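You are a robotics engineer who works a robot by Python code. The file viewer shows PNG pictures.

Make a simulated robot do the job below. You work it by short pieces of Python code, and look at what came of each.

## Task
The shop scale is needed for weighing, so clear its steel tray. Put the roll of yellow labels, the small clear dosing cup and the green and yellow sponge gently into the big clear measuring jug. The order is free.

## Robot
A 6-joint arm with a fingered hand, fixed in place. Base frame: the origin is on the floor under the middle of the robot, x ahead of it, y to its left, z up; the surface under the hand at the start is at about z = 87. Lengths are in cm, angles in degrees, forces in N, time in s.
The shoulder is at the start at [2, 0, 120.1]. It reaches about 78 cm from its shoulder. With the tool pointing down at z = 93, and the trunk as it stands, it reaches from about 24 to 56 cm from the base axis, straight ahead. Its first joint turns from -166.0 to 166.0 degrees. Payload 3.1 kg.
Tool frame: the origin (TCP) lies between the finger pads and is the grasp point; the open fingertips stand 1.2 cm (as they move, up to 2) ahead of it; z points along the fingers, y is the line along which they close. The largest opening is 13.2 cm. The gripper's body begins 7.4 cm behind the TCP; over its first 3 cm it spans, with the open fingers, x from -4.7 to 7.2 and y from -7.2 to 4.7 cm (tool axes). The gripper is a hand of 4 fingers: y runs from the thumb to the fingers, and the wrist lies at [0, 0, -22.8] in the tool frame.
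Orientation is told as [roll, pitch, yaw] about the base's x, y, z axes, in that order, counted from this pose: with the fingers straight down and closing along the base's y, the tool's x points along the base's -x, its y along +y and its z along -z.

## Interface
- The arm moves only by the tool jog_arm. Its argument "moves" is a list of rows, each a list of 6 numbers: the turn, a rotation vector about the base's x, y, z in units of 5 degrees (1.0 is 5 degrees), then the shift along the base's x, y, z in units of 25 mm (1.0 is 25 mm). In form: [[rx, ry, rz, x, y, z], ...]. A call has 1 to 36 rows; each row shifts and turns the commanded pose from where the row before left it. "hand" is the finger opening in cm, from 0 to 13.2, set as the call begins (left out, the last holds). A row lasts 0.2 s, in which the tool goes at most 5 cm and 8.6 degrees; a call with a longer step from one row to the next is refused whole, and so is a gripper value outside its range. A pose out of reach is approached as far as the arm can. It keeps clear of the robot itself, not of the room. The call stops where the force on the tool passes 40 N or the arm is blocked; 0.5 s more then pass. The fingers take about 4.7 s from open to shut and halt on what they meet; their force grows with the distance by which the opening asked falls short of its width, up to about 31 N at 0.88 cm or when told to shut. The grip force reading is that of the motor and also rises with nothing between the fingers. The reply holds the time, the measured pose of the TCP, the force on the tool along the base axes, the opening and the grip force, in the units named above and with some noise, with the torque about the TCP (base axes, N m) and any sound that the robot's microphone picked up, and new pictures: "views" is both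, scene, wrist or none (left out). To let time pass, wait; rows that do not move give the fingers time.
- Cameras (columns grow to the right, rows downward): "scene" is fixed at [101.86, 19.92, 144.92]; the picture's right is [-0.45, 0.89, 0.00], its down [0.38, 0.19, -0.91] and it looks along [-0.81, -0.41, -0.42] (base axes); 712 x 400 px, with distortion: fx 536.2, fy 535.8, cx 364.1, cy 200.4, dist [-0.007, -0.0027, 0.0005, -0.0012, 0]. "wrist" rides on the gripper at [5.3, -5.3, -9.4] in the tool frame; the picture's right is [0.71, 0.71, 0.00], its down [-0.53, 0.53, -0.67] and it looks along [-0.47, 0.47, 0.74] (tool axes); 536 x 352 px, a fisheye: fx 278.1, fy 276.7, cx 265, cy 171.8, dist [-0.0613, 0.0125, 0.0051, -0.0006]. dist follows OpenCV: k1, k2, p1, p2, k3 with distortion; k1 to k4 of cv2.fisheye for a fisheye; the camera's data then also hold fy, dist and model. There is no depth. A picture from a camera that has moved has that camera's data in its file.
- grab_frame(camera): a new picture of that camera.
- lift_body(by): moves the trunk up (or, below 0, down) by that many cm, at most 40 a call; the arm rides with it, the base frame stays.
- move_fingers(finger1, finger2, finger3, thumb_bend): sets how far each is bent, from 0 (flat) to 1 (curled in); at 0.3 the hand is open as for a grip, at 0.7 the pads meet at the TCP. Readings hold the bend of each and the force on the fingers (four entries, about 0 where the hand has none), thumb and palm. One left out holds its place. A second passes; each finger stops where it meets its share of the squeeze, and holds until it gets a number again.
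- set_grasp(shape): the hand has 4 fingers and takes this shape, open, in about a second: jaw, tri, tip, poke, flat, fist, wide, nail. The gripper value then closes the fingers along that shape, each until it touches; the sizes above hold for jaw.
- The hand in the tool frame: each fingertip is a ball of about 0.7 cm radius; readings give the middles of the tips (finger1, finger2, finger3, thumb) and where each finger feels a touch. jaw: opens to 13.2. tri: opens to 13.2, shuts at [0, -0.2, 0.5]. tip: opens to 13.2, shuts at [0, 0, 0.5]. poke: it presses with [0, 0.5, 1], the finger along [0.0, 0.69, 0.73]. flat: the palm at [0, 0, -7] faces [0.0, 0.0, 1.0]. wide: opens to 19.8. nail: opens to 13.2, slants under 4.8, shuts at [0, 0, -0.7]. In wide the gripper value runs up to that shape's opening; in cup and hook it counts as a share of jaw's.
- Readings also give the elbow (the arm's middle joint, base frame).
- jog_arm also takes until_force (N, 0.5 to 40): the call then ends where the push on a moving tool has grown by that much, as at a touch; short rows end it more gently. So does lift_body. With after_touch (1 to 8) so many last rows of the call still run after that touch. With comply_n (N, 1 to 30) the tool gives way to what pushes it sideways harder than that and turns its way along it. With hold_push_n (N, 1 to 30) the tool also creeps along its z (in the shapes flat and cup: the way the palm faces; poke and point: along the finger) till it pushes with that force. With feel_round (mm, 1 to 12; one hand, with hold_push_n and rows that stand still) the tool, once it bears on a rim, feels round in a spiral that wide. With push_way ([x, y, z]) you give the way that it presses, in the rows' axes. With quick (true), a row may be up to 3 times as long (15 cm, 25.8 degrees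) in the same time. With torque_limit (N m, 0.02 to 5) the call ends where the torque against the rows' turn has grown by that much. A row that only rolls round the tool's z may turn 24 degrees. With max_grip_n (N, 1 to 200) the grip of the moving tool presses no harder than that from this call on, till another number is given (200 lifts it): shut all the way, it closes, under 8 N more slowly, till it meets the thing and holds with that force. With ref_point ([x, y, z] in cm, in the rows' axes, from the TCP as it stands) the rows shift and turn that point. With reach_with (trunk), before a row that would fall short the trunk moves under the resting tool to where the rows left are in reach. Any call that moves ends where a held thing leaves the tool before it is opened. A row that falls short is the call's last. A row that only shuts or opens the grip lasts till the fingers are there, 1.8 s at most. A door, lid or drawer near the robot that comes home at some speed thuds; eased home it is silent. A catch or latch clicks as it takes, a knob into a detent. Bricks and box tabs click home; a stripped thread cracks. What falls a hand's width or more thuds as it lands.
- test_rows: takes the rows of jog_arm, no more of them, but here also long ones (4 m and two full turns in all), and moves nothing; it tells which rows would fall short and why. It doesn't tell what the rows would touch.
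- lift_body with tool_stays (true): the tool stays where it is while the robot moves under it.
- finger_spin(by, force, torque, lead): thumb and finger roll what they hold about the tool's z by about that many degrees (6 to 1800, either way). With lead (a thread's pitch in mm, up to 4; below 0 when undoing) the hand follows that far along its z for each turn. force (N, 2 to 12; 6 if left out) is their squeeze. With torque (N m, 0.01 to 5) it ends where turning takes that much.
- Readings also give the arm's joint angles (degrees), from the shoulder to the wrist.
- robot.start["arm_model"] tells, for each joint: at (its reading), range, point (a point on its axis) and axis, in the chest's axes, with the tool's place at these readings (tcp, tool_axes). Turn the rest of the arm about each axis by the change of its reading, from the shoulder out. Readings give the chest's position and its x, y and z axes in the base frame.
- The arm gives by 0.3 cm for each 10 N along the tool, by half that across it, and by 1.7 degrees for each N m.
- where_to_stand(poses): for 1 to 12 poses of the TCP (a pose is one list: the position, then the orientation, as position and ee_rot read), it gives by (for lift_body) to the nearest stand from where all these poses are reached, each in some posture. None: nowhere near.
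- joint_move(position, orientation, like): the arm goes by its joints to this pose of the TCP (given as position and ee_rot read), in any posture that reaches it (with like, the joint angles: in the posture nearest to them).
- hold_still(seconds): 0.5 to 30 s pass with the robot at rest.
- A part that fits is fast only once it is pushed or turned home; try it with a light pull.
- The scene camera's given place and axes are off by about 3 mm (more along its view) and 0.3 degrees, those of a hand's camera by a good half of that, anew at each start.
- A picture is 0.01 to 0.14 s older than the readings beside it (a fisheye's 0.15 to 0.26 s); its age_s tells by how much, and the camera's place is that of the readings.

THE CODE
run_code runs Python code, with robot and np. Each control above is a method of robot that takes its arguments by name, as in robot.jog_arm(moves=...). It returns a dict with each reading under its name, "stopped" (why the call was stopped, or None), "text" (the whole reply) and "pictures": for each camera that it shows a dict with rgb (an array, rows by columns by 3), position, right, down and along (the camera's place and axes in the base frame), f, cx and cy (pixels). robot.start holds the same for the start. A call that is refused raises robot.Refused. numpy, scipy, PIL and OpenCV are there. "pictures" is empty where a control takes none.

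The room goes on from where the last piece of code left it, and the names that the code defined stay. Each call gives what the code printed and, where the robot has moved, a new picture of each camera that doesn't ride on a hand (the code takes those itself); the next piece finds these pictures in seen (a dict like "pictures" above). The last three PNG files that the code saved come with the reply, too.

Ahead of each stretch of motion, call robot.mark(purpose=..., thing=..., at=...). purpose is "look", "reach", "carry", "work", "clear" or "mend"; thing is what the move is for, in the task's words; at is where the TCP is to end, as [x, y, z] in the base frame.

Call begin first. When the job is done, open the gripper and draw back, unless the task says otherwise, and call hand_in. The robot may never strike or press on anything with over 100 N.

Request:
begin()

```text
The code runs in /workdir/runs/start0.
t: 0.0
position: [22.04, -29.69, 128.85]
ee_rot: [0.0, 0.0, 0.1]
force: [-0.1, 0.7, -0.2]
wrist_torque: [-0.02, 0.0, 0.01]
finger_gap: 13.17
grasp_force: 0.0
shape: jaw
bend: [0.3, 0.3, 0.3, 0.3]
finger forces: [0.0, 0.0, 0.0, 0.0, 0.0, 0.0]
fingertips: [[7.1, 0.04, 0.46], [0.0, 7.27, 0.42], [-7.17, -0.02, 0.54], [0.0, -7.28, 0.55]]
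joint angles: [56.2, 12.1, 0.0, 73.4, 0.0, 94.5, -146.2]
elbow: [7.16, -7.59, 146.38]
trunk travel left (down, up): [-32.5, 6.0]
chest position: [0.11, 0.07, 120.02]
chest axes: [[1.0, -0.0002, -0.0006], [0.0002, 1.0, 0.0], [0.0006, 0.0, 1.0]]
at 0 s; pictures: scene
```

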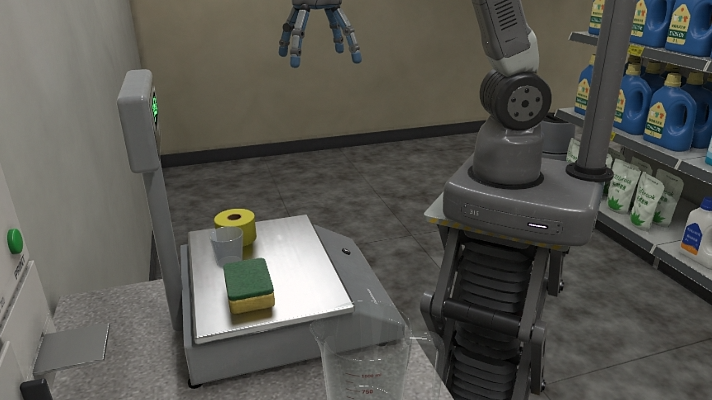

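```python
from PIL import Image
import cv2
print(robot.start.keys())
print(robot.start['arm_model'])
s=robot.grab_frame(camera='scene'); w=robot.grab_frame(camera='wrist')
print(s.keys()); print(s['text'])
S=s['pictures']['scene']; W=w['pictures']['wrist']
for P in (S,W):
    print({k:v for k,v in P.items() if k!='rgb'})
Image.fromarray(S['rgb']).resize((1424,800),Image.LANCZOS).save('s.png')
Image.fromarray(W['rgb']).resize((1072,704),Image.LANCZOS).save('w.png')
Image.fromarray(S['rgb'][180:400,160:480]).resize((1280,880),Image.LANCZOS).save('sc.png')
```

```text
dict_keys(['stopped', 'text', 't', 'position', 'ee_rot', 'force', 'wrist_torque', 'finger_gap', 'grasp_force', 'shape', 'bend', 'finger forces', 'fingertips', 'joint angles', 'elbow', 'trunk travel left (down, up)', 'chest position', 'chest axes', 'pictures', 'arm_model'])
{'at': [56.17, 12.12, 0.0, 73.43, 0.0, 94.45, -146.15], 'range': [[-164.0, 164.0], [-84.0, 118.0], [0.0, 0.0], [2.0, 147.0], [-164.0, 164.0], [-115.0, 115.0], [-172.0, 172.0]], 'point': [[1.94, -0.01, -15.04], [1.93, -0.01, 0.07], [2.89, -1.44, 8.13], [6.96, -7.53, 26.23], [11.61, -14.47, 30.25], [21.82, -29.7, 31.68], [21.82, -29.7, 24.68]], 'axis': [[0.0006, 0.0, -1.0], [0.8307, 0.5568, 0.0005], [0.0, 0.0, 0.0], [0.8307, 0.5568, 0.0005], [0.5551, -0.8282, 0.0779], [0.8307, 0.5568, 0.0004], [0.0005, 0.0, -1.0]], 'slides': [False, False, False, False, False, False, False], 'tcp': [21.83, -29.7, 8.89], 'tool_axes': [[-1.0, 0.0002, -0.0005], [0.0002, 1.0, 0.0], [0.0005, 0.0, -1.0]]}
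dict_keys(['stopped', 'text', 'taken', 'pictures'])
taken
{'position': array([101.86,  19.92, 144.92]), 'right': array([-0.4539,  0.891 ,  0.    ]), 'down': array([ 0.3787,  0.1929, -0.9052]), 'along': array([-0.8066, -0.4109, -0.425 ]), 'f': 536.2, 'cx': 364.1, 'cy': 200.4, 'fy': 535.8, 'dist': array([-0.007 , -0.0027,  0.0005, -0.0012,  0.    ]), 'model': 'radial', 'age_s': 0.034}
{'position': array([ 16.63, -34.93, 138.29]), 'right': array([-0.706 ,  0.7082,  0.0015]), 'down': array([0.5276, 0.5244, 0.6683]), 'along': array([ 0.4725,  0.4726, -0.7439]), 'f': 278.1, 'cx': 265.0, 'cy': 171.8, 'fy': 276.7, 'dist': array([-0.0613,  0.0125,  0.0051, -0.0006]), 'model': 'fisheye', 'age_s': 0.223}
at 0 s; pictures: s.png, w.png, sc.png
```

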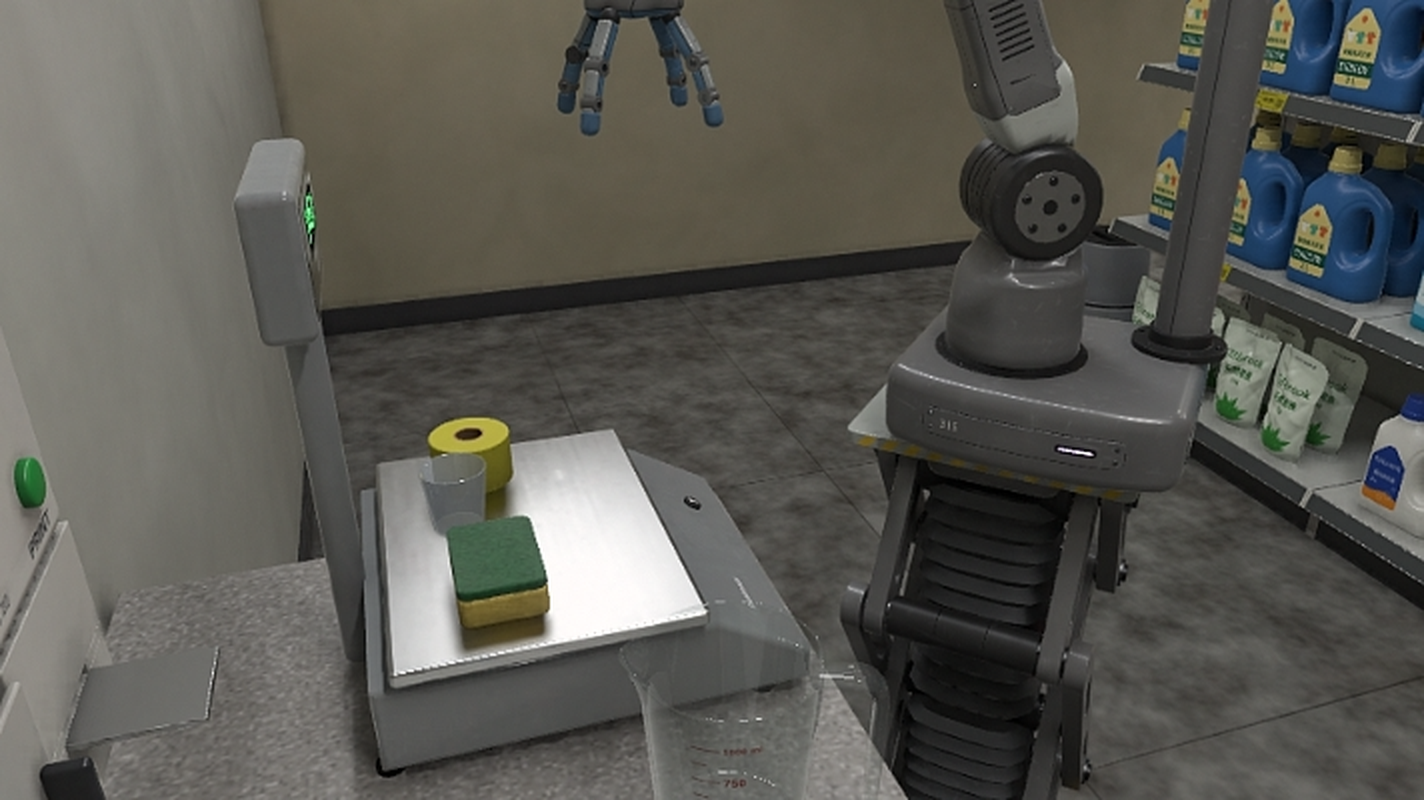

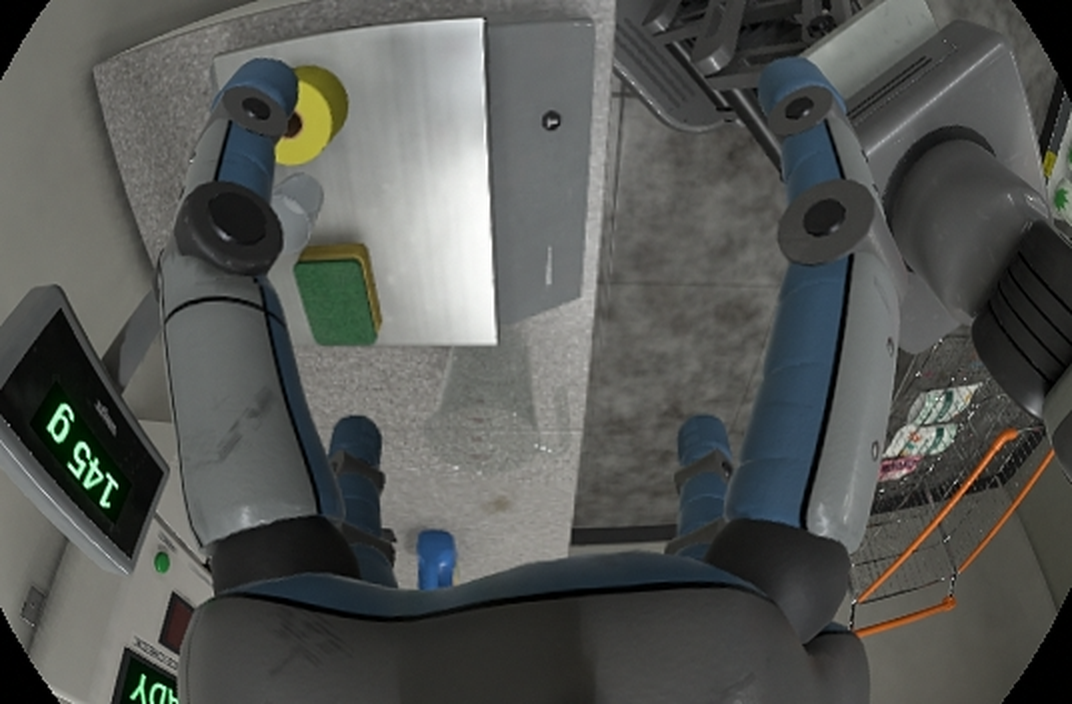

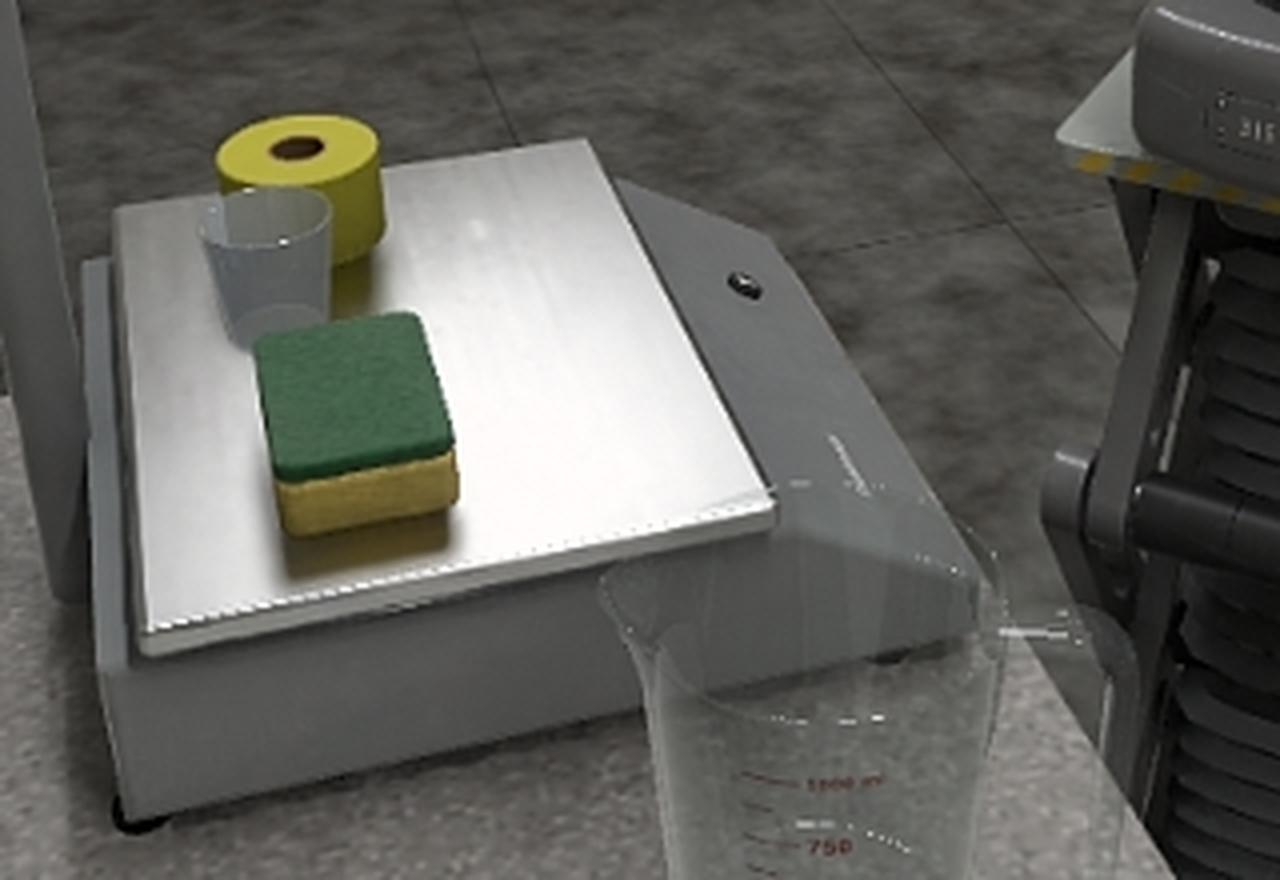

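```python
def avg(cam,n=8):
    ims=[]
    for i in range(n):
        P=robot.grab_frame(camera=cam)['pictures'][cam]; ims.append(P['rgb'].astype(float))
    P=dict(P); P['rgb']=np.mean(ims,0); return P
def KK(P): return np.array([[P['f'],0,P['cx']],[0,P['fy'],P['cy']],[0,0,1.]])
def RR(P): return np.array([P['right'],P['down'],P['along']])
def ray(P,u,v):
    p=np.array([[[u,v]]],float)
    if P['model']=='fisheye': q=cv2.fisheye.undistortPoints(p,KK(P),np.array(P['dist'],float))
    else: q=cv2.undistortPoints(p,KK(P),np.array(P['dist'],float))
    d=RR(P).T@np.array([q[0,0,0],q[0,0,1],1]); return d/np.linalg.norm(d)
def proj(P,X):
    X=np.atleast_2d(np.array(X,float)); C=(X-P['position'])@RR(P).T
    if P['model']=='fisheye':
        r=np.hypot(C[:,0],C[:,1]); th=np.arctan2(r,C[:,2]); k=P['dist']
        td=th*(1+k[0]*th**2+k[1]*th**4+k[2]*th**6+k[3]*th**8)
        return np.c_[P['cx']+P['f']*td*C[:,0]/r,P['cy']+P['fy']*td*C[:,1]/r]
    q,_=cv2.projectPoints(C,np.zeros(3),np.zeros(3),KK(P),np.array(P['dist'],float)); return q[:,0]
def atz(P,u,v,z):
    d=ray(P,u,v); return P['position']+d*(z-P['position'][2])/d[2]
def tri(*obs):
    A=np.zeros((3,3));b=np.zeros(3)
    for P,u,v in obs:
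        d=ray(P,u,v);M=np.eye(3)-np.outer(d,d);A+=M;b+=M@P['position']
    X=np.linalg.solve(A,b)
    return X.round(2),[round(float(np.linalg.norm(np.cross(X-P['position'],ray(P,u,v)))),2) for P,u,v in obs]
from PIL import ImageDraw
def crop(P,box,k,name,curves=(),stretch=None,grid=10):
    x0,y0,x1,y1=box
    a=P['rgb'][y0:y1,x0:x1].astype(float)
    if stretch: a=(a-stretch[0])/(stretch[1]-stretch[0])*255
    im=Image.fromarray(np.clip(a,0,255).astype('uint8')).resize(((x1-x0)*k,(y1-y0)*k),Image.BICUBIC)
    d=ImageDraw.Draw(im)
    for x in range(-(-x0//grid)*grid,x1,grid):
        X=(x-x0+.5)*k; d.line([X,0,X,8],fill='red'); d.text((X+2,8),str(x),fill='red')
    for y in range(-(-y0//grid)*grid,y1,grid):
        Y=(y-y0+.5)*k; d.line([0,Y,8,Y],fill='red'); d.text((10,Y-5),str(y),fill='red')
    for c in curves:
        q=(proj(P,c)-[x0,y0]+.5)*k
        for p in q: d.ellipse([p[0]-1,p[1]-1,p[0]+1,p[1]+1],fill='magenta')
    im.save(name)
S0=avg('scene',12);W0=avg('wrist',12)
crop(W0,(90,0,270,180),6,'a.png')
crop(W0,(190,140,310,260),8,'b.png',stretch=(70,190))
crop(S0,(290,280,460,400),7,'c.png',stretch=(30,170))
```

```text
at 0 s; pictures: a.png, b.png, c.png
```

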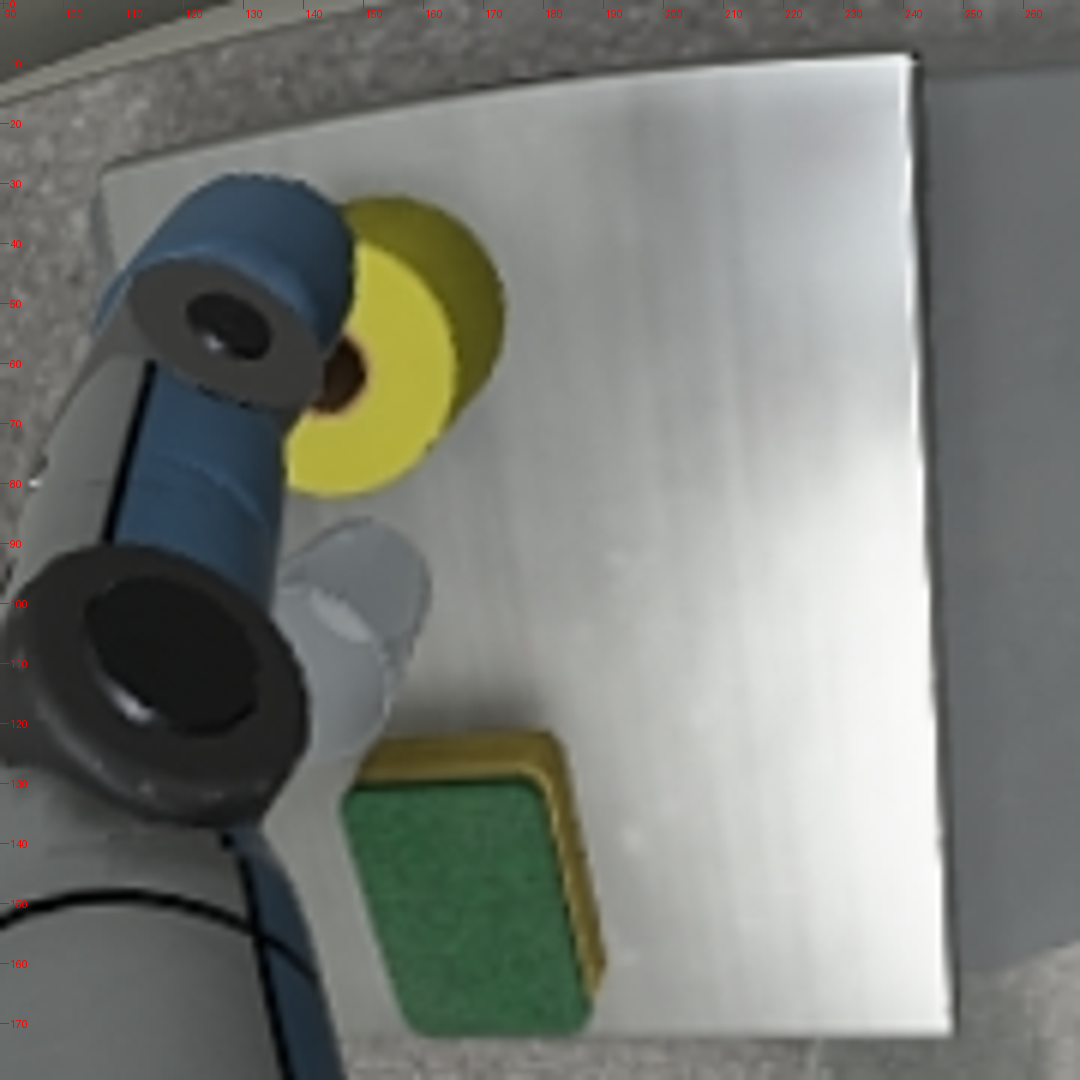

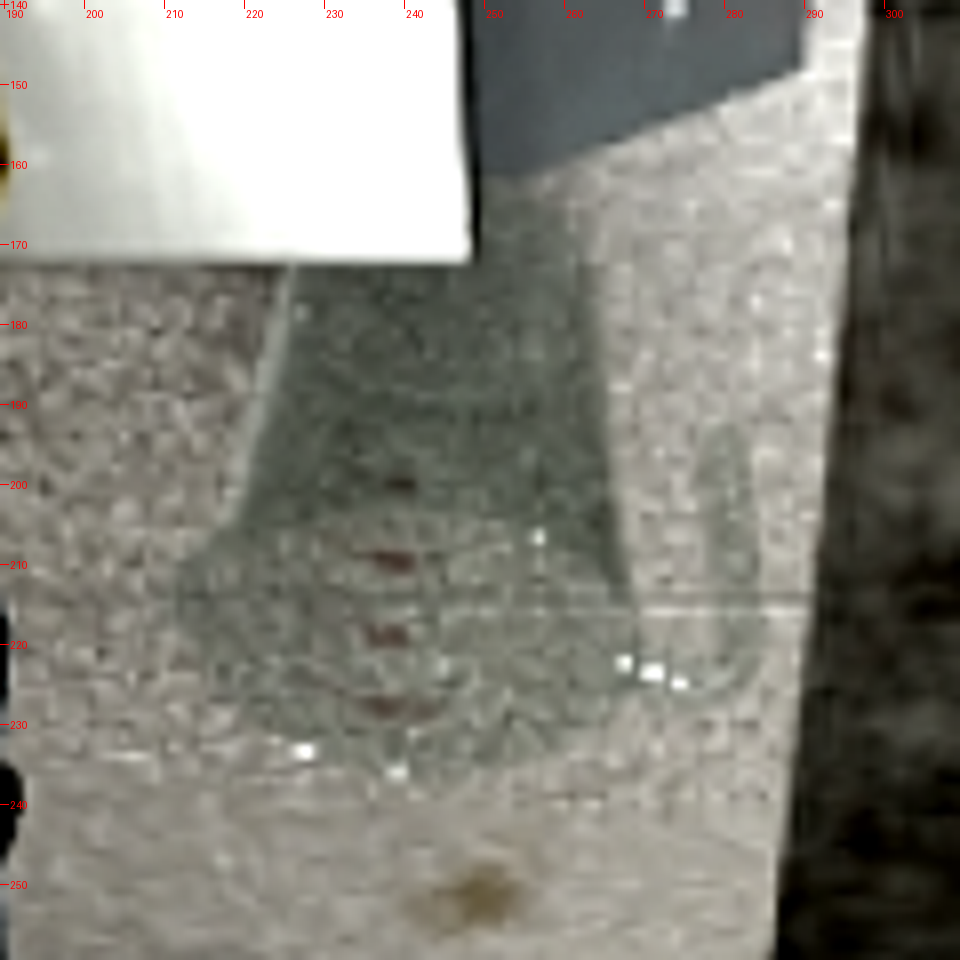

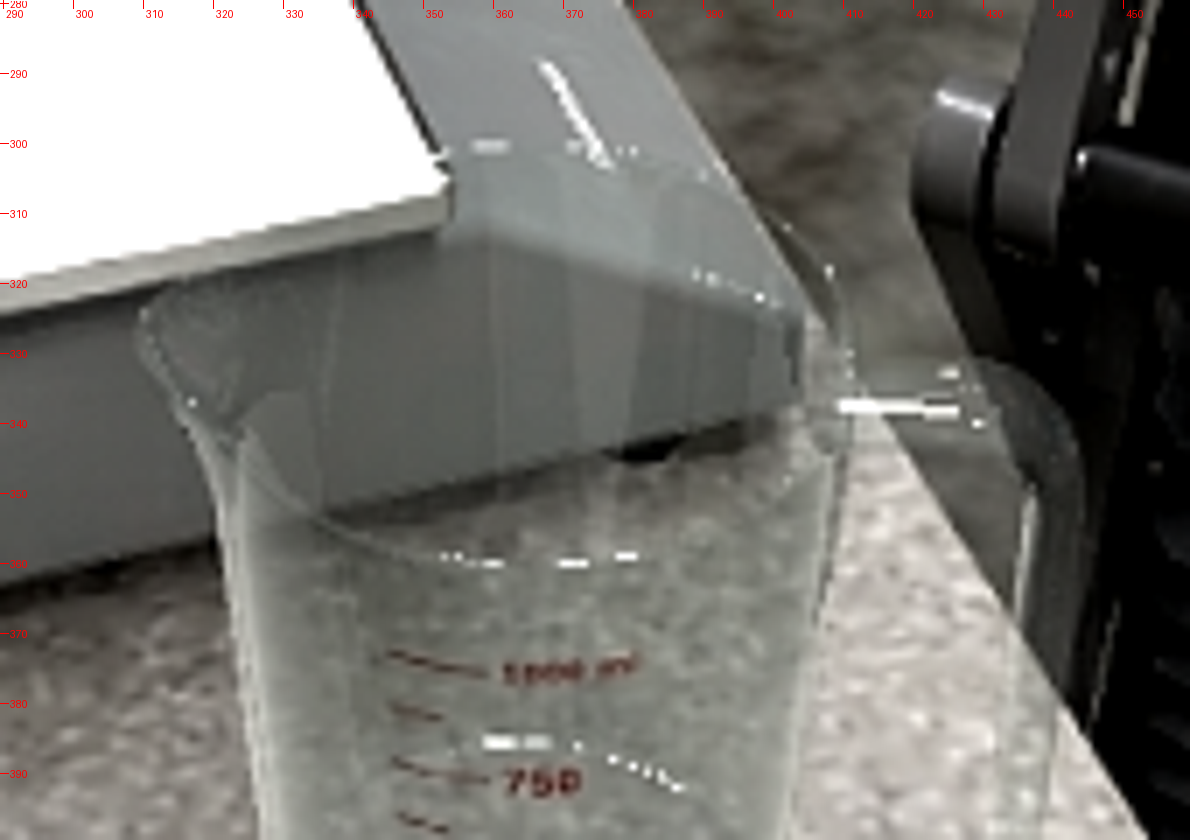

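```python
crop(S0,(180,200,320,350),7,'a.png')
print('tray near right',tri((S0,354,305),(W0,248.3,172)))
print('tray far right',tri((S0,306,214.5),(W0,241.5,8.5)))
print('tray far left',tri((S0,188,232),(W0,106.5,27.5)))
print('roll',tri((S0,233.7,216.5),(W0,144.3,61.5)))
print('button',tri((S0,345.5,250.5),(W0,275.5,60)))
print('jug center',tri((S0,365,330),(W0,243,219.5)))
print('jug spout',tri((S0,309.5,325),(W0,211,214)))
print('jug 1000',tri((S0,370,375),(W0,238,227.7)))
print('jug 750',tri((S0,367,391),(W0,238,219)))
print('sponge top',tri((S0,248,277.5),(W0,167,152)))
```

```text
tray near right (array([ 44.85, -11.05,  97.42]), [0.24, 0.24])
tray far right (array([ 22.63, -33.46,  97.32]), [0.11, 0.11])
tray far left (array([ 38.39, -49.37,  97.15]), [0.12, 0.12])
roll (array([ 36.72, -39.3 , 101.92]), [0.08, 0.08])
button (array([ 25.88, -22.9 ,  93.58]), [0.18, 0.18])
jug center (array([ 53.34,  -4.8 , 101.19]), [0.12, 0.12])
jug spout (array([ 56.26, -11.21, 101.76]), [0.13, 0.13])
jug 1000 (array([58.43, -1.77, 99.26]), [0.32, 0.32])
jug 750 (array([58.48, -2.03, 96.69]), [0.23, 0.23])
sponge top (array([ 49.51, -26.59, 100.42]), [0.32, 0.32])
at 0 s; pictures: a.png
```

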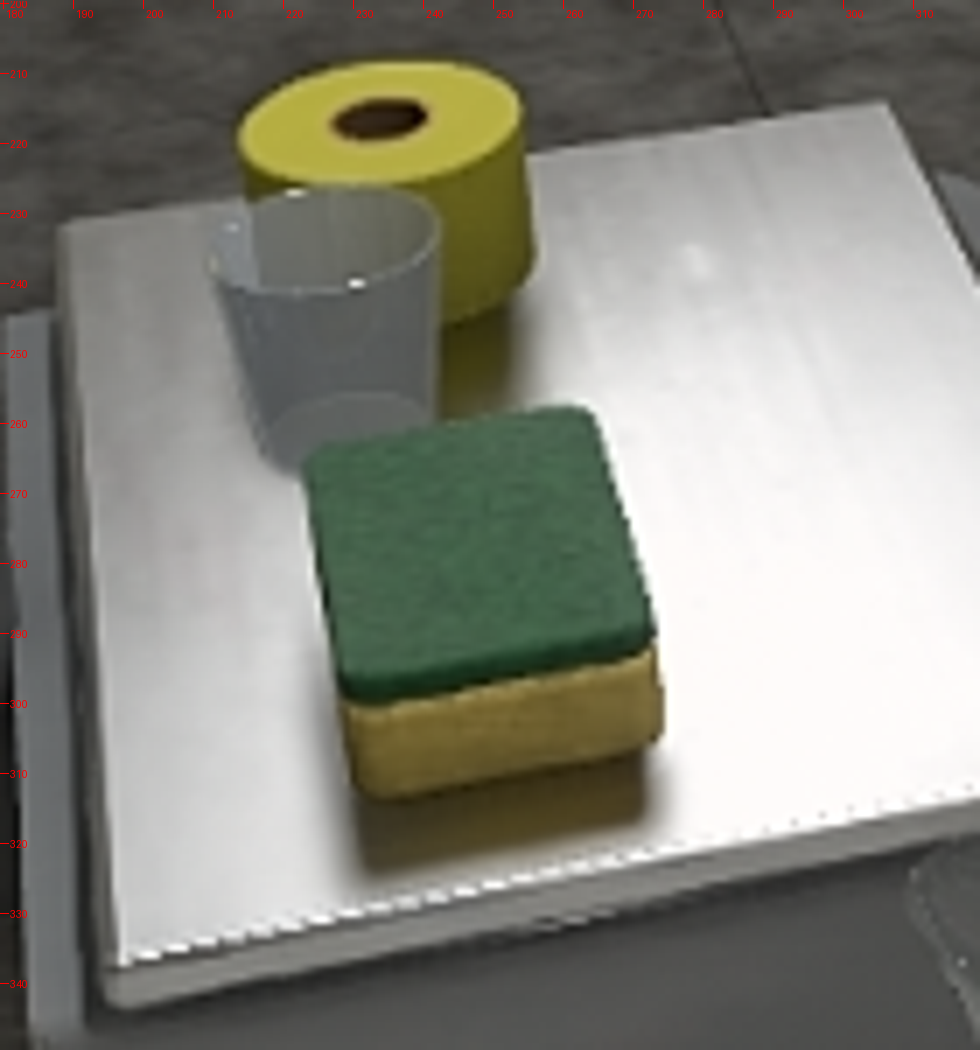

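```python
from scipy.optimize import least_squares
def circ(c,r,n=60):
    t=np.linspace(0,2*np.pi,n,endpoint=False); return np.c_[c[0]+r*np.cos(t),c[1]+r*np.sin(t),np.full(n,c[2])]
def fitc(obs,x0,z=None):
    def f(x):
        zz=x[2] if z is None else z
        return [np.hypot(*(atz(P,u,v,zz)[:2]-x[:2]))-x[3] for P,pts in obs for u,v in pts]+([] if z is None else [x[2]-z])
    r=least_squares(f,x0); return r.x.round(2),np.round(r.fun,2)
def px(box,k,pts): return [(box[0]+u/k-.5,box[1]+v/k-.5) for u,v in pts]
sa=lambda p:px((180,200),7,p); wa=lambda p:px((90,0),6,p); wb=lambda p:px((190,140),8,p); sc=lambda p:px((290,280),7,p)
print('roll top',fitc([(S0,sa([(238,138),(524,108),(400,60),(360,183),(300,78),(480,158),(270,171),(480,72)])),(W0,wa([(457,370),(335,496),(360,243),(425,290),(420,455),(290,486)]))],[36.7,-39.3,102,3.5]))
print('roll bot',fitc([(S0,sa([(537,258),(500,303),(445,324)])),(W0,wa([(506,315),(390,196),(470,235),(490,375)]))],[36.7,-39.3,97.3,3.5]))
print('cup top',fitc([(S0,sa([(208,250),(441,228),(335,185),(315,292),(250,200),(400,272),(410,198),(240,282)])),(W0,wa([(392,680),(300,585),(315,760),(370,730),(360,615)]))],[44,-34,102,2.5]))
print('cup bot',fitc([(S0,sa([(260,445),(350,393),(300,475),(438,425)])),(W0,wa([(431,590),(370,517),(365,642),(310,590)]))],[44,-34,97.3,2.5]))
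print('jug rim',fitc([(S0,sc([(490,146),(630,150),(705,176),(788,228),(830,271),(850,355),(626,556),(572,564),(490,564),(445,556),(330,520),(790,480)])),(W0,wb([(305,752),(397,773),(538,538),(400,508),(640,630),(550,735)]))],[53,-5,101.5,6]))
for nm,P,pts in [('S',S0,sa([(297,447),(590,400),(660,630),(338,685)])),('W',W0,wa([(336,787),(540,775),(597,1037),(405,1037)]))]:
    q=np.array([atz(P,u,v,100.5) for u,v in pts]);print(nm,q.round(2),q.mean(0),np.linalg.norm(q-np.roll(q,1,0),axis=1))
print([atz(S0,u,v,97.3).round(2) for u,v in sa([(355,805),(668,745),(118,968)])])
print('foot',atz(S0,194,388,87),atz(S0,382,346,87))
for p in [(126,70),(151,69),(117,100),(131,172),(158,168)]: print(ray(S0,*p))
crop(W0,(0,120,130,300),6,'a.png');crop(S0,(100,55,200,200),7,'b.png')
```

```text
roll top (array([ 36.73, -39.31, 101.86,   3.45]), array([-0.04,  0.23,  0.04, -0.02,  0.04,  0.24, -0.02,  0.02, -0.14,
        0.01,  0.02, -0.16, -0.24,  0.03]))
roll bot (array([ 36.82, -39.37,  97.54,   3.47]), array([ 0.28,  0.14, -0.06, -0.13,  0.07, -0.14, -0.15]))
cup top (array([ 43.75, -35.1 , 102.96,   2.6 ]), array([-0.12,  0.21, -0.01,  0.06,  0.14,  0.22, -0.01, -0.11, -0.18,
        0.06,  0.13, -0.28, -0.11]))
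cup bot (array([ 43.78, -35.1 ,  97.63,   2.01]), array([-0.11, -0.13, -0.09,  0.24, -0.23,  0.11,  0.07,  0.14]))
jug rim (array([ 53.4 ,  -4.94, 101.61,   5.91]), array([-0.12,  0.16,  0.13,  0.15,  0.23,  0.15,  0.13,  0.1 ,  0.03,
       -0.07, -0.16,  0.21,  0.24,  0.04, -0.23, -0.03, -0.1 , -0.87]))
S [[ 48.2  -32.28 100.5 ]
 [ 43.6  -27.69 100.5 ]
 [ 50.36 -20.9  100.5 ]
 [ 54.87 -25.53 100.5 ]] [ 49.25726112 -26.59853949 100.5       ] [9.49248621 6.50139528 9.57744935 6.4684173 ]
W [[ 48.43 -32.46 100.5 ]
 [ 43.81 -27.93 100.5 ]
 [ 50.83 -20.98 100.5 ]
 [ 55.55 -25.73 100.5 ]] [ 49.65530645 -26.77571184 100.5       ] [9.79969442 6.47902656 9.87291818 6.69180925]
[array([ 54.63, -25.73,  97.3 ]), array([ 50.03, -21.21,  97.3 ]), array([ 60.73, -26.47,  97.3 ])]
foot [ 60.48863554 -28.93757289  87.        ] [39.81122012 -8.44597373 87.        ]
[-0.62196091 -0.76154243 -0.18225739]
[-0.65152187 -0.73606898 -0.18363471]
[-0.59839671 -0.7679632  -0.22837228]
[-0.57653848 -0.74054456 -0.34524939]
[-0.61051835 -0.71291861 -0.34498465]
at 0 s; pictures: a.png, b.png
```

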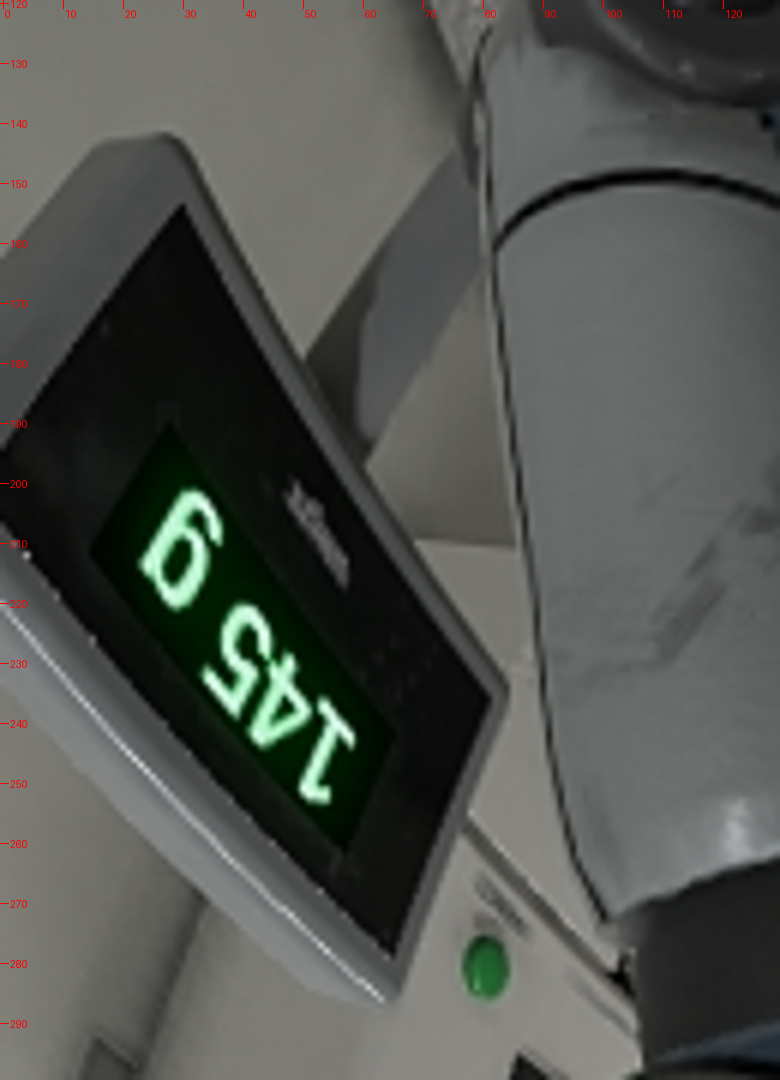

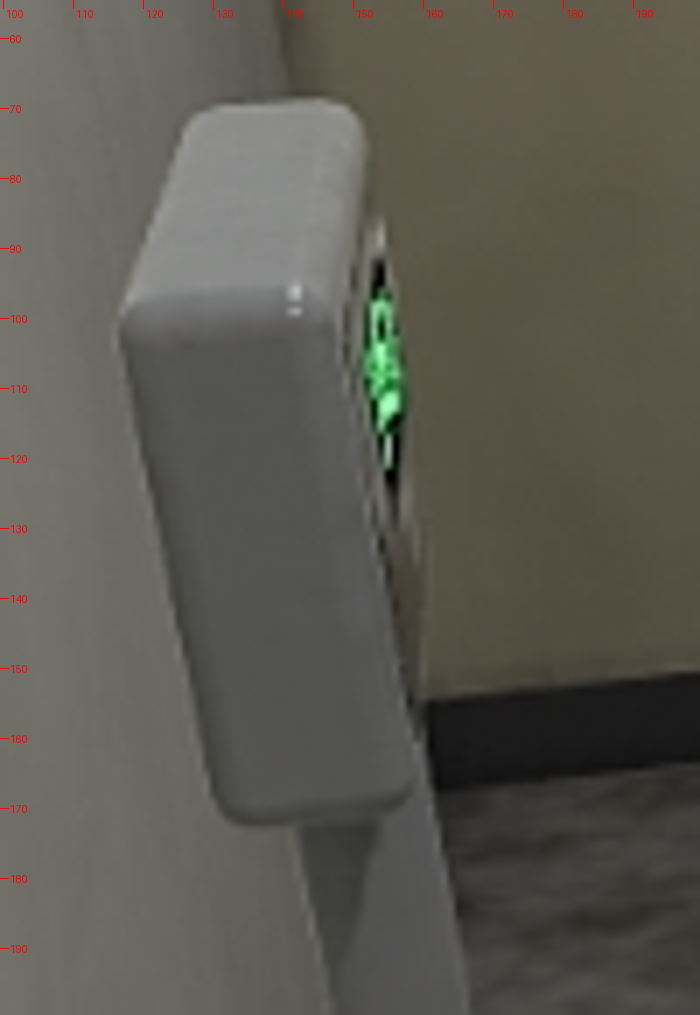

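```python
print('disp',tri((S0,147,98),(W0,65,286)),tri((S0,159,170),(W0,84,234)),tri((S0,161,133),(W0,29,141)))
print('counter corner',tri((S0,59.5,297),(W0,47,35)))
# cone fit from silhouettes
def sil(P,u,v,x):
    d=ray(P,u,v); zs=np.linspace(80,106,400); X=P['position']+np.outer((zs-P['position'][2])/d[2],d)
    e=np.hypot(X[:,0]-x[0],X[:,1]-x[1])-(x[2]+x[3]*(zs-101.6)); return e.min(),zs[e.argmin()]
so=[(S0,u,v) for u,v in sc([(222,560),(232,640),(245,740),(258,835),(833,540),(815,640),(797,740),(785,835)])]+[(W0,u,v) for u,v in wb([(283,280),(255,400),(232,500),(592,250),(608,400),(622,520)])]
r=least_squares(lambda x:[sil(*o,x)[0] for o in so],[53.4,-4.9,5.9,.06]);print(r.x,np.round([sil(*o,r.x) for o in so],2).tolist())
from scipy.spatial.transform import Rotation as Rot, Slerp
R0=np.diag([-1.,1,-1])
def E(e): return Rot.from_euler('xyz',e,degrees=True)
st=robot.start
def rows_to(p,e,cur=None):
    cur=cur or st
    return [list((E(e)*E(cur['ee_rot']).inv()).as_rotvec(degrees=True)/5)+list((np.array(p)-cur['position'])/2.5)]
for p,e in [([36.75,-39.3,108],[0,0,-14]),([36.75,-39.3,112],[0,0,-14]),([36.75,-39.3,102.3],[0,0,-14]),([53.4,-4.9,110],[0,0,25]),([53.4,-4.9,92.5],[0,0,25]),([43.75,-35.1,103],[0,0,0]),([43.75,-35.1,110],[0,0,0]),([49.5,-26.7,100],[0,0,45]),([49.5,-26.7,107],[0,0,45])]:
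    print(p,robot.test_rows(moves=rows_to(p,e))['text'])
crop(S0,(260,0,380,80),9,'a.png')
```

```text
disp (array([ 56.31, -33.2 , 128.57]), [0.19, 0.19]) (array([ 56.6 , -33.15, 119.26]), [0.33, 0.33]) (array([ 44.46, -45.4 , 118.98]), [0.36, 0.36])
counter corner (array([ 54.4 , -67.5 ,  86.84]), [0.17, 0.17])
[54.07437513 -4.53681577  5.82564652  0.06475167] [[-0.2, 97.85], [-0.2, 95.96], [-0.2, 93.55], [-0.22, 91.14], [0.16, 98.38], [0.07, 96.03], [-0.02, 93.55], [-0.02, 91.14], [0.32, 87.49], [0.27, 92.84], [0.23, 96.88], [-0.12, 84.82], [-0.07, 91.66], [0.0, 96.49]]
[36.75, -39.3, 108] every row is in reach
fingertips at the last pose, as now bent (base frame): [[29.6, -37.5, 107.6], [38.4, -32.3, 107.6], [43.6, -41.1, 107.6], [34.8, -46.4, 107.6]]
[36.75, -39.3, 112] every row is in reach
fingertips at the last pose, as now bent (base frame): [[29.6, -37.5, 111.6], [38.4, -32.3, 111.6], [43.6, -41.1, 111.6], [34.8, -46.4, 111.6]]
[36.75, -39.3, 102.3] every row is in reach
fingertips at the last pose, as now bent (base frame): [[29.6, -37.5, 101.9], [38.4, -32.3, 101.9], [43.6, -41.1, 101.9], [34.8, -46.4, 101.9]]
[53.4, -4.9, 110] every row is in reach
fingertips at the last pose, as now bent (base frame): [[46.7, -7.9, 109.6], [50.2, 1.6, 109.6], [59.8, -1.9, 109.6], [56.3, -11.5, 109.6]]
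[53.4, -4.9, 92.5] every row is in reach
fingertips at the last pose, as now bent (base frame): [[46.7, -7.9, 92.1], [50.2, 1.6, 92.1], [59.8, -1.9, 92.1], [56.3, -11.5, 92.1]]
[43.75, -35.1, 103] every row is in reach
fingertips at the last pose, as now bent (base frame): [[36.4, -35.1, 102.6], [43.6, -27.9, 102.6], [50.8, -35.1, 102.6], [43.6, -42.4, 102.6]]
[43.75, -35.1, 110] would fall short: row 1 (row 1: the arm is stretched; short by 1.9 cm and 0.0 degrees; the last pose is in reach with the trunk moved by 5.0 cm; with reach_with the robot looks for a place from which the rows are in reach)
fingertips at the last pose, as now bent (base frame): [[36.4, -35.1, 109.6], [43.6, -27.9, 109.6], [50.8, -35.1, 109.6], [43.6, -42.4, 109.6]]
[49.5, -26.7, 100] every row is in reach
fingertips at the last pose, as now bent (base frame): [[44.3, -31.8, 99.6], [44.3, -21.6, 99.6], [54.5, -21.6, 99.6], [54.5, -31.9, 99.6]]
[49.5, -26.7, 107] would fall short: row 1 (row 1: the arm is stretched; short by 0.6 cm and 1.0 degrees; the last pose is in reach with the trunk moved by 5.0 cm; with reach_with the robot looks for a place from which the rows are in reach)
fingertips at the last pose, as now bent (base frame): [[44.3, -31.8, 106.6], [44.3, -21.6, 106.6], [54.5, -21.6, 106.6], [54.5, -31.9, 106.6]]
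at 0 s; pictures: scene, a.png
```

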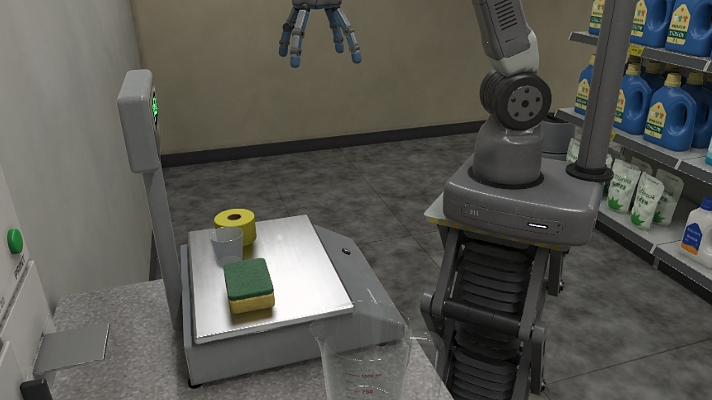

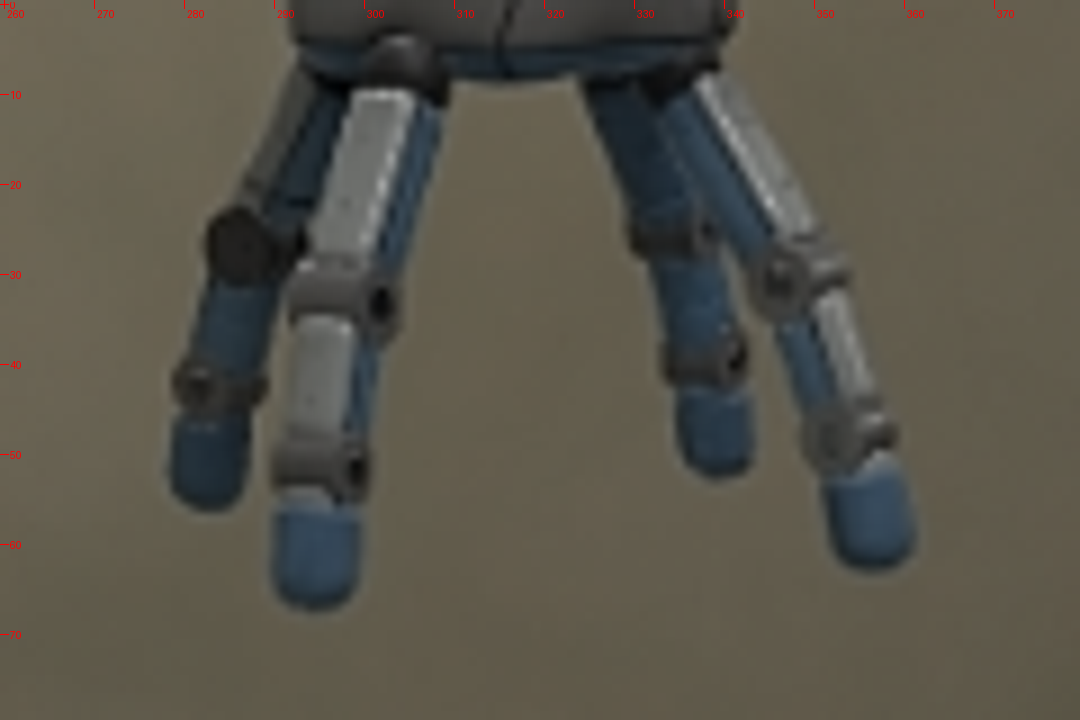

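```python
from scipy.interpolate import PchipInterpolator
def path(wps,cur=None,v=3.5,w=6.5,nmin=3):
    cur=cur or st
    P=np.array([cur['position']]+[p for p,e in wps],float)
    Rs=[E(cur['ee_rot'])]+[e if isinstance(e,Rot) else E(e) for p,e in wps]
    V=np.array([(r*Rs[0].inv()).as_rotvec(degrees=True) for r in Rs])
    seg=np.maximum(np.linalg.norm(np.diff(P,axis=0),axis=1)/v,np.linalg.norm(np.diff(V,axis=0),axis=1)/w)+1e-6
    s=np.r_[0,np.cumsum(seg)]; f=PchipInterpolator(s,np.c_[P,V]); n=max(nmin,int(np.ceil(s[-1]*1.35)))
    while True:
        t=np.linspace(0,1,n+1); u=t-0.6*np.sin(2*np.pi*t)/(2*np.pi); Q=f(u*s[-1])
        R=Rot.from_rotvec(Q[:,3:],degrees=True)
        dr=(R[1:]*R[:-1].inv()).as_rotvec(degrees=True); dp=np.diff(Q[:,:3],axis=0)
        if np.linalg.norm(dp,axis=1).max()<4.8 and np.linalg.norm(dr,axis=1).max()<8.3: break
        n+=1
    return np.c_[dr/5,dp/2.5].tolist()
def go(wps,v=3.5,w=6.5,nmin=3,**k):
    global st
    st=robot.jog_arm(moves=path(wps,v=v,w=w,nmin=nmin),**k); print(st['text']); return st
robot.mark(purpose='reach',thing='roll of yellow labels',at=[36.75,-39.3,102.2])
go([([35.8,-38.7,112],[0,0,-13]),([36.75,-39.3,106.5],[0,0,-14])],hand=9.5)
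st1=st
S1=avg('scene',8);W1=avg('wrist',8)
crop(W1,(0,0,536,352),2,'a.png',curves=[circ([36.75,-39.3,101.9],3.45),circ([43.75,-35.1,102.96],2.6)],grid=50)
crop(S1,(130,0,350,270),4,'b.png',grid=20)
```

```text
t: 3.4
position: [36.72, -39.34, 106.68]
ee_rot: [0.0, 0.2, -13.7]
force: [-0.6, -0.5, 0.2]
wrist_torque: [0.02, 0.02, -0.01]
finger_gap: 9.45
grasp_force: 0.1
shape: jaw
bend: [0.41, 0.41, 0.41, 0.42]
finger forces: [0.0, 0.0, 0.0, 0.0, 0.0, 0.1]
fingertips: [[5.41, 0.0, 0.54], [0.0, 5.38, 0.61], [-5.42, -0.02, 0.6], [-0.02, -5.45, 0.66]]
joint angles: [48.7, 58.8, 0.0, 42.4, -0.1, 78.9, -124.9]
elbow: [18.36, -18.88, 131.45]
joints allow a turn about the tool's z of: [290.0, -40.0]
trunk travel left (down, up): [-32.5, 6.0]
chest position: [0.15, -0.01, 120.02]
chest axes: [[1.0, 0.0, -0.0011], [0.0, 1.0, 0.0004], [0.0011, -0.0004, 1.0]]
at 3 s; pictures: scene, a.png, b.png
```

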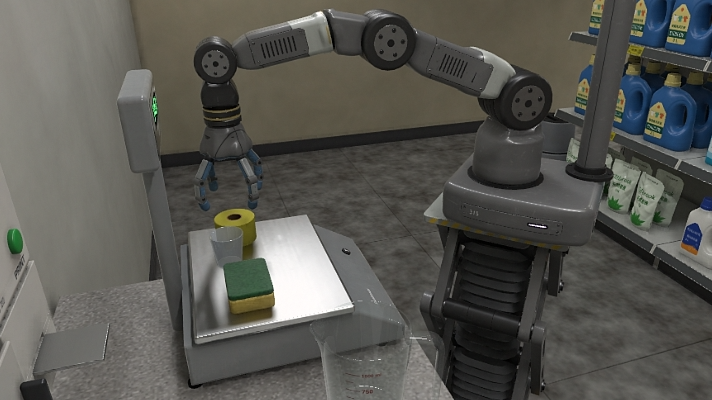

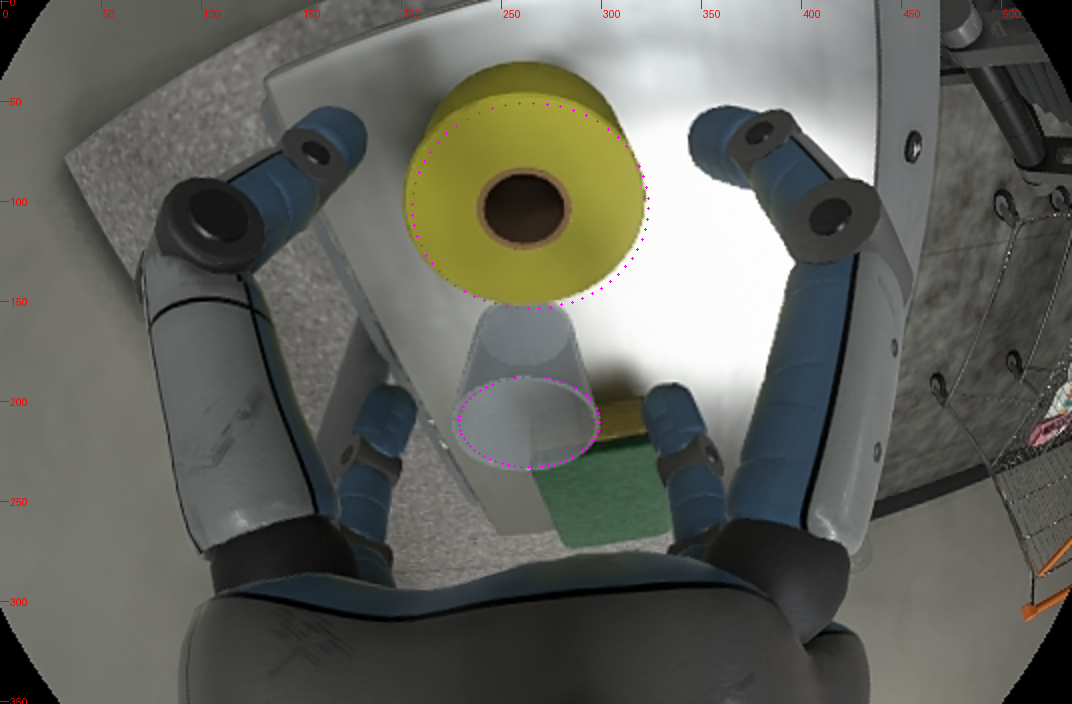

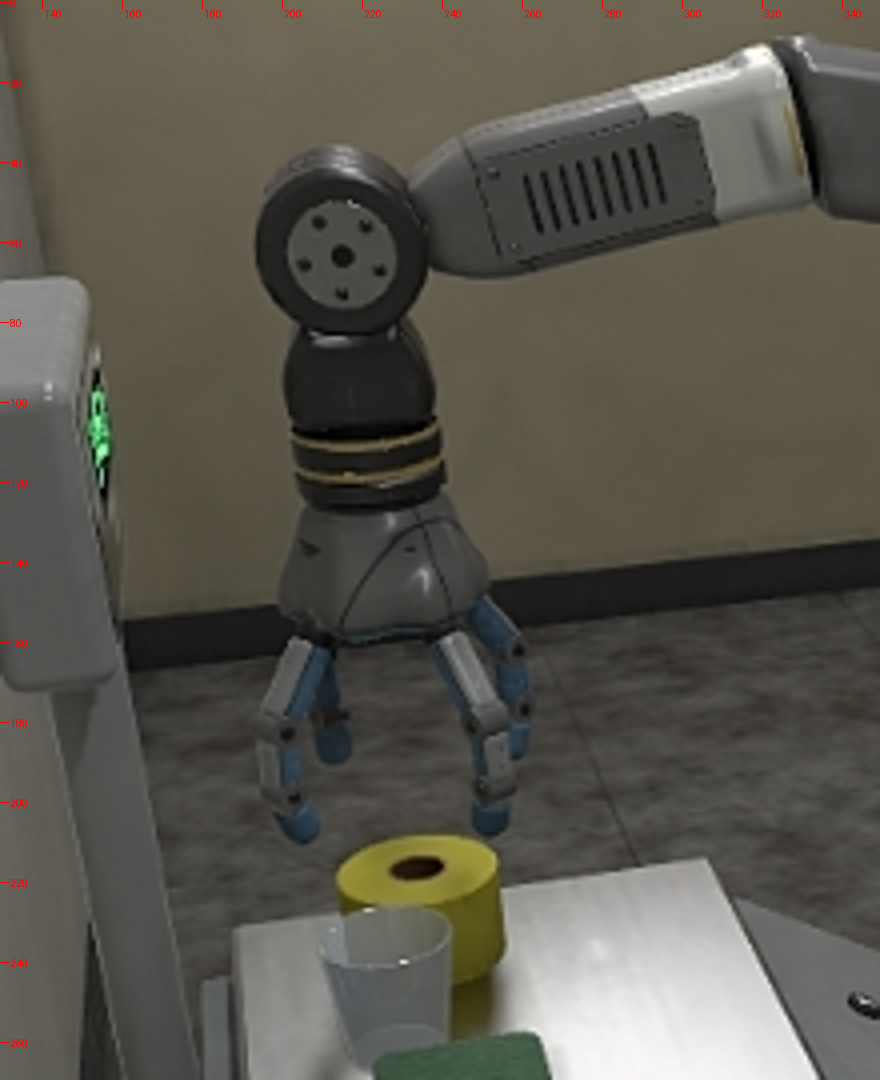

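```python
st=robot.move_fingers(finger1=0.18,finger2=0.18,finger3=0.18,thumb_bend=0.18);print(st['text'])
st2=st
S2=avg('scene',8);W2=avg('wrist',8)
crop(W2,(0,0,536,352),2,'a.png',grid=50)
crop(S2,(170,110,290,270),7,'b.png',grid=20)
```

```text
t: 4.5
position: [36.72, -39.34, 106.66]
ee_rot: [0.0, 0.2, -13.7]
force: [-0.8, 0.1, 0.0]
mean force: [-0.19, 0.06, 0.24]
wrist_torque: [0.02, 0.01, 0.0]
finger_gap: 10.29
grasp_force: 0.0
shape: fingers
bend: [0.21, 0.21, 0.21, 0.2]
finger forces: [0.0, 0.1, 0.0, 0.0, 0.0, 0.1]
fingertips: [[8.18, -0.04, -0.04], [0.02, 8.21, -0.07], [-8.21, -0.03, 0.02], [0.0, -8.43, -0.12]]
joint angles: [48.7, 58.8, 0.0, 42.4, -0.1, 78.9, -124.9]
elbow: [18.36, -18.88, 131.45]
trunk travel left (down, up): [-32.5, 6.0]
chest position: [0.15, -0.01, 120.02]
chest axes: [[1.0, 0.0, -0.0011], [0.0, 1.0, 0.0004], [0.0011, -0.0004, 1.0]]
at 5 s; pictures: scene, a.png, b.png
```

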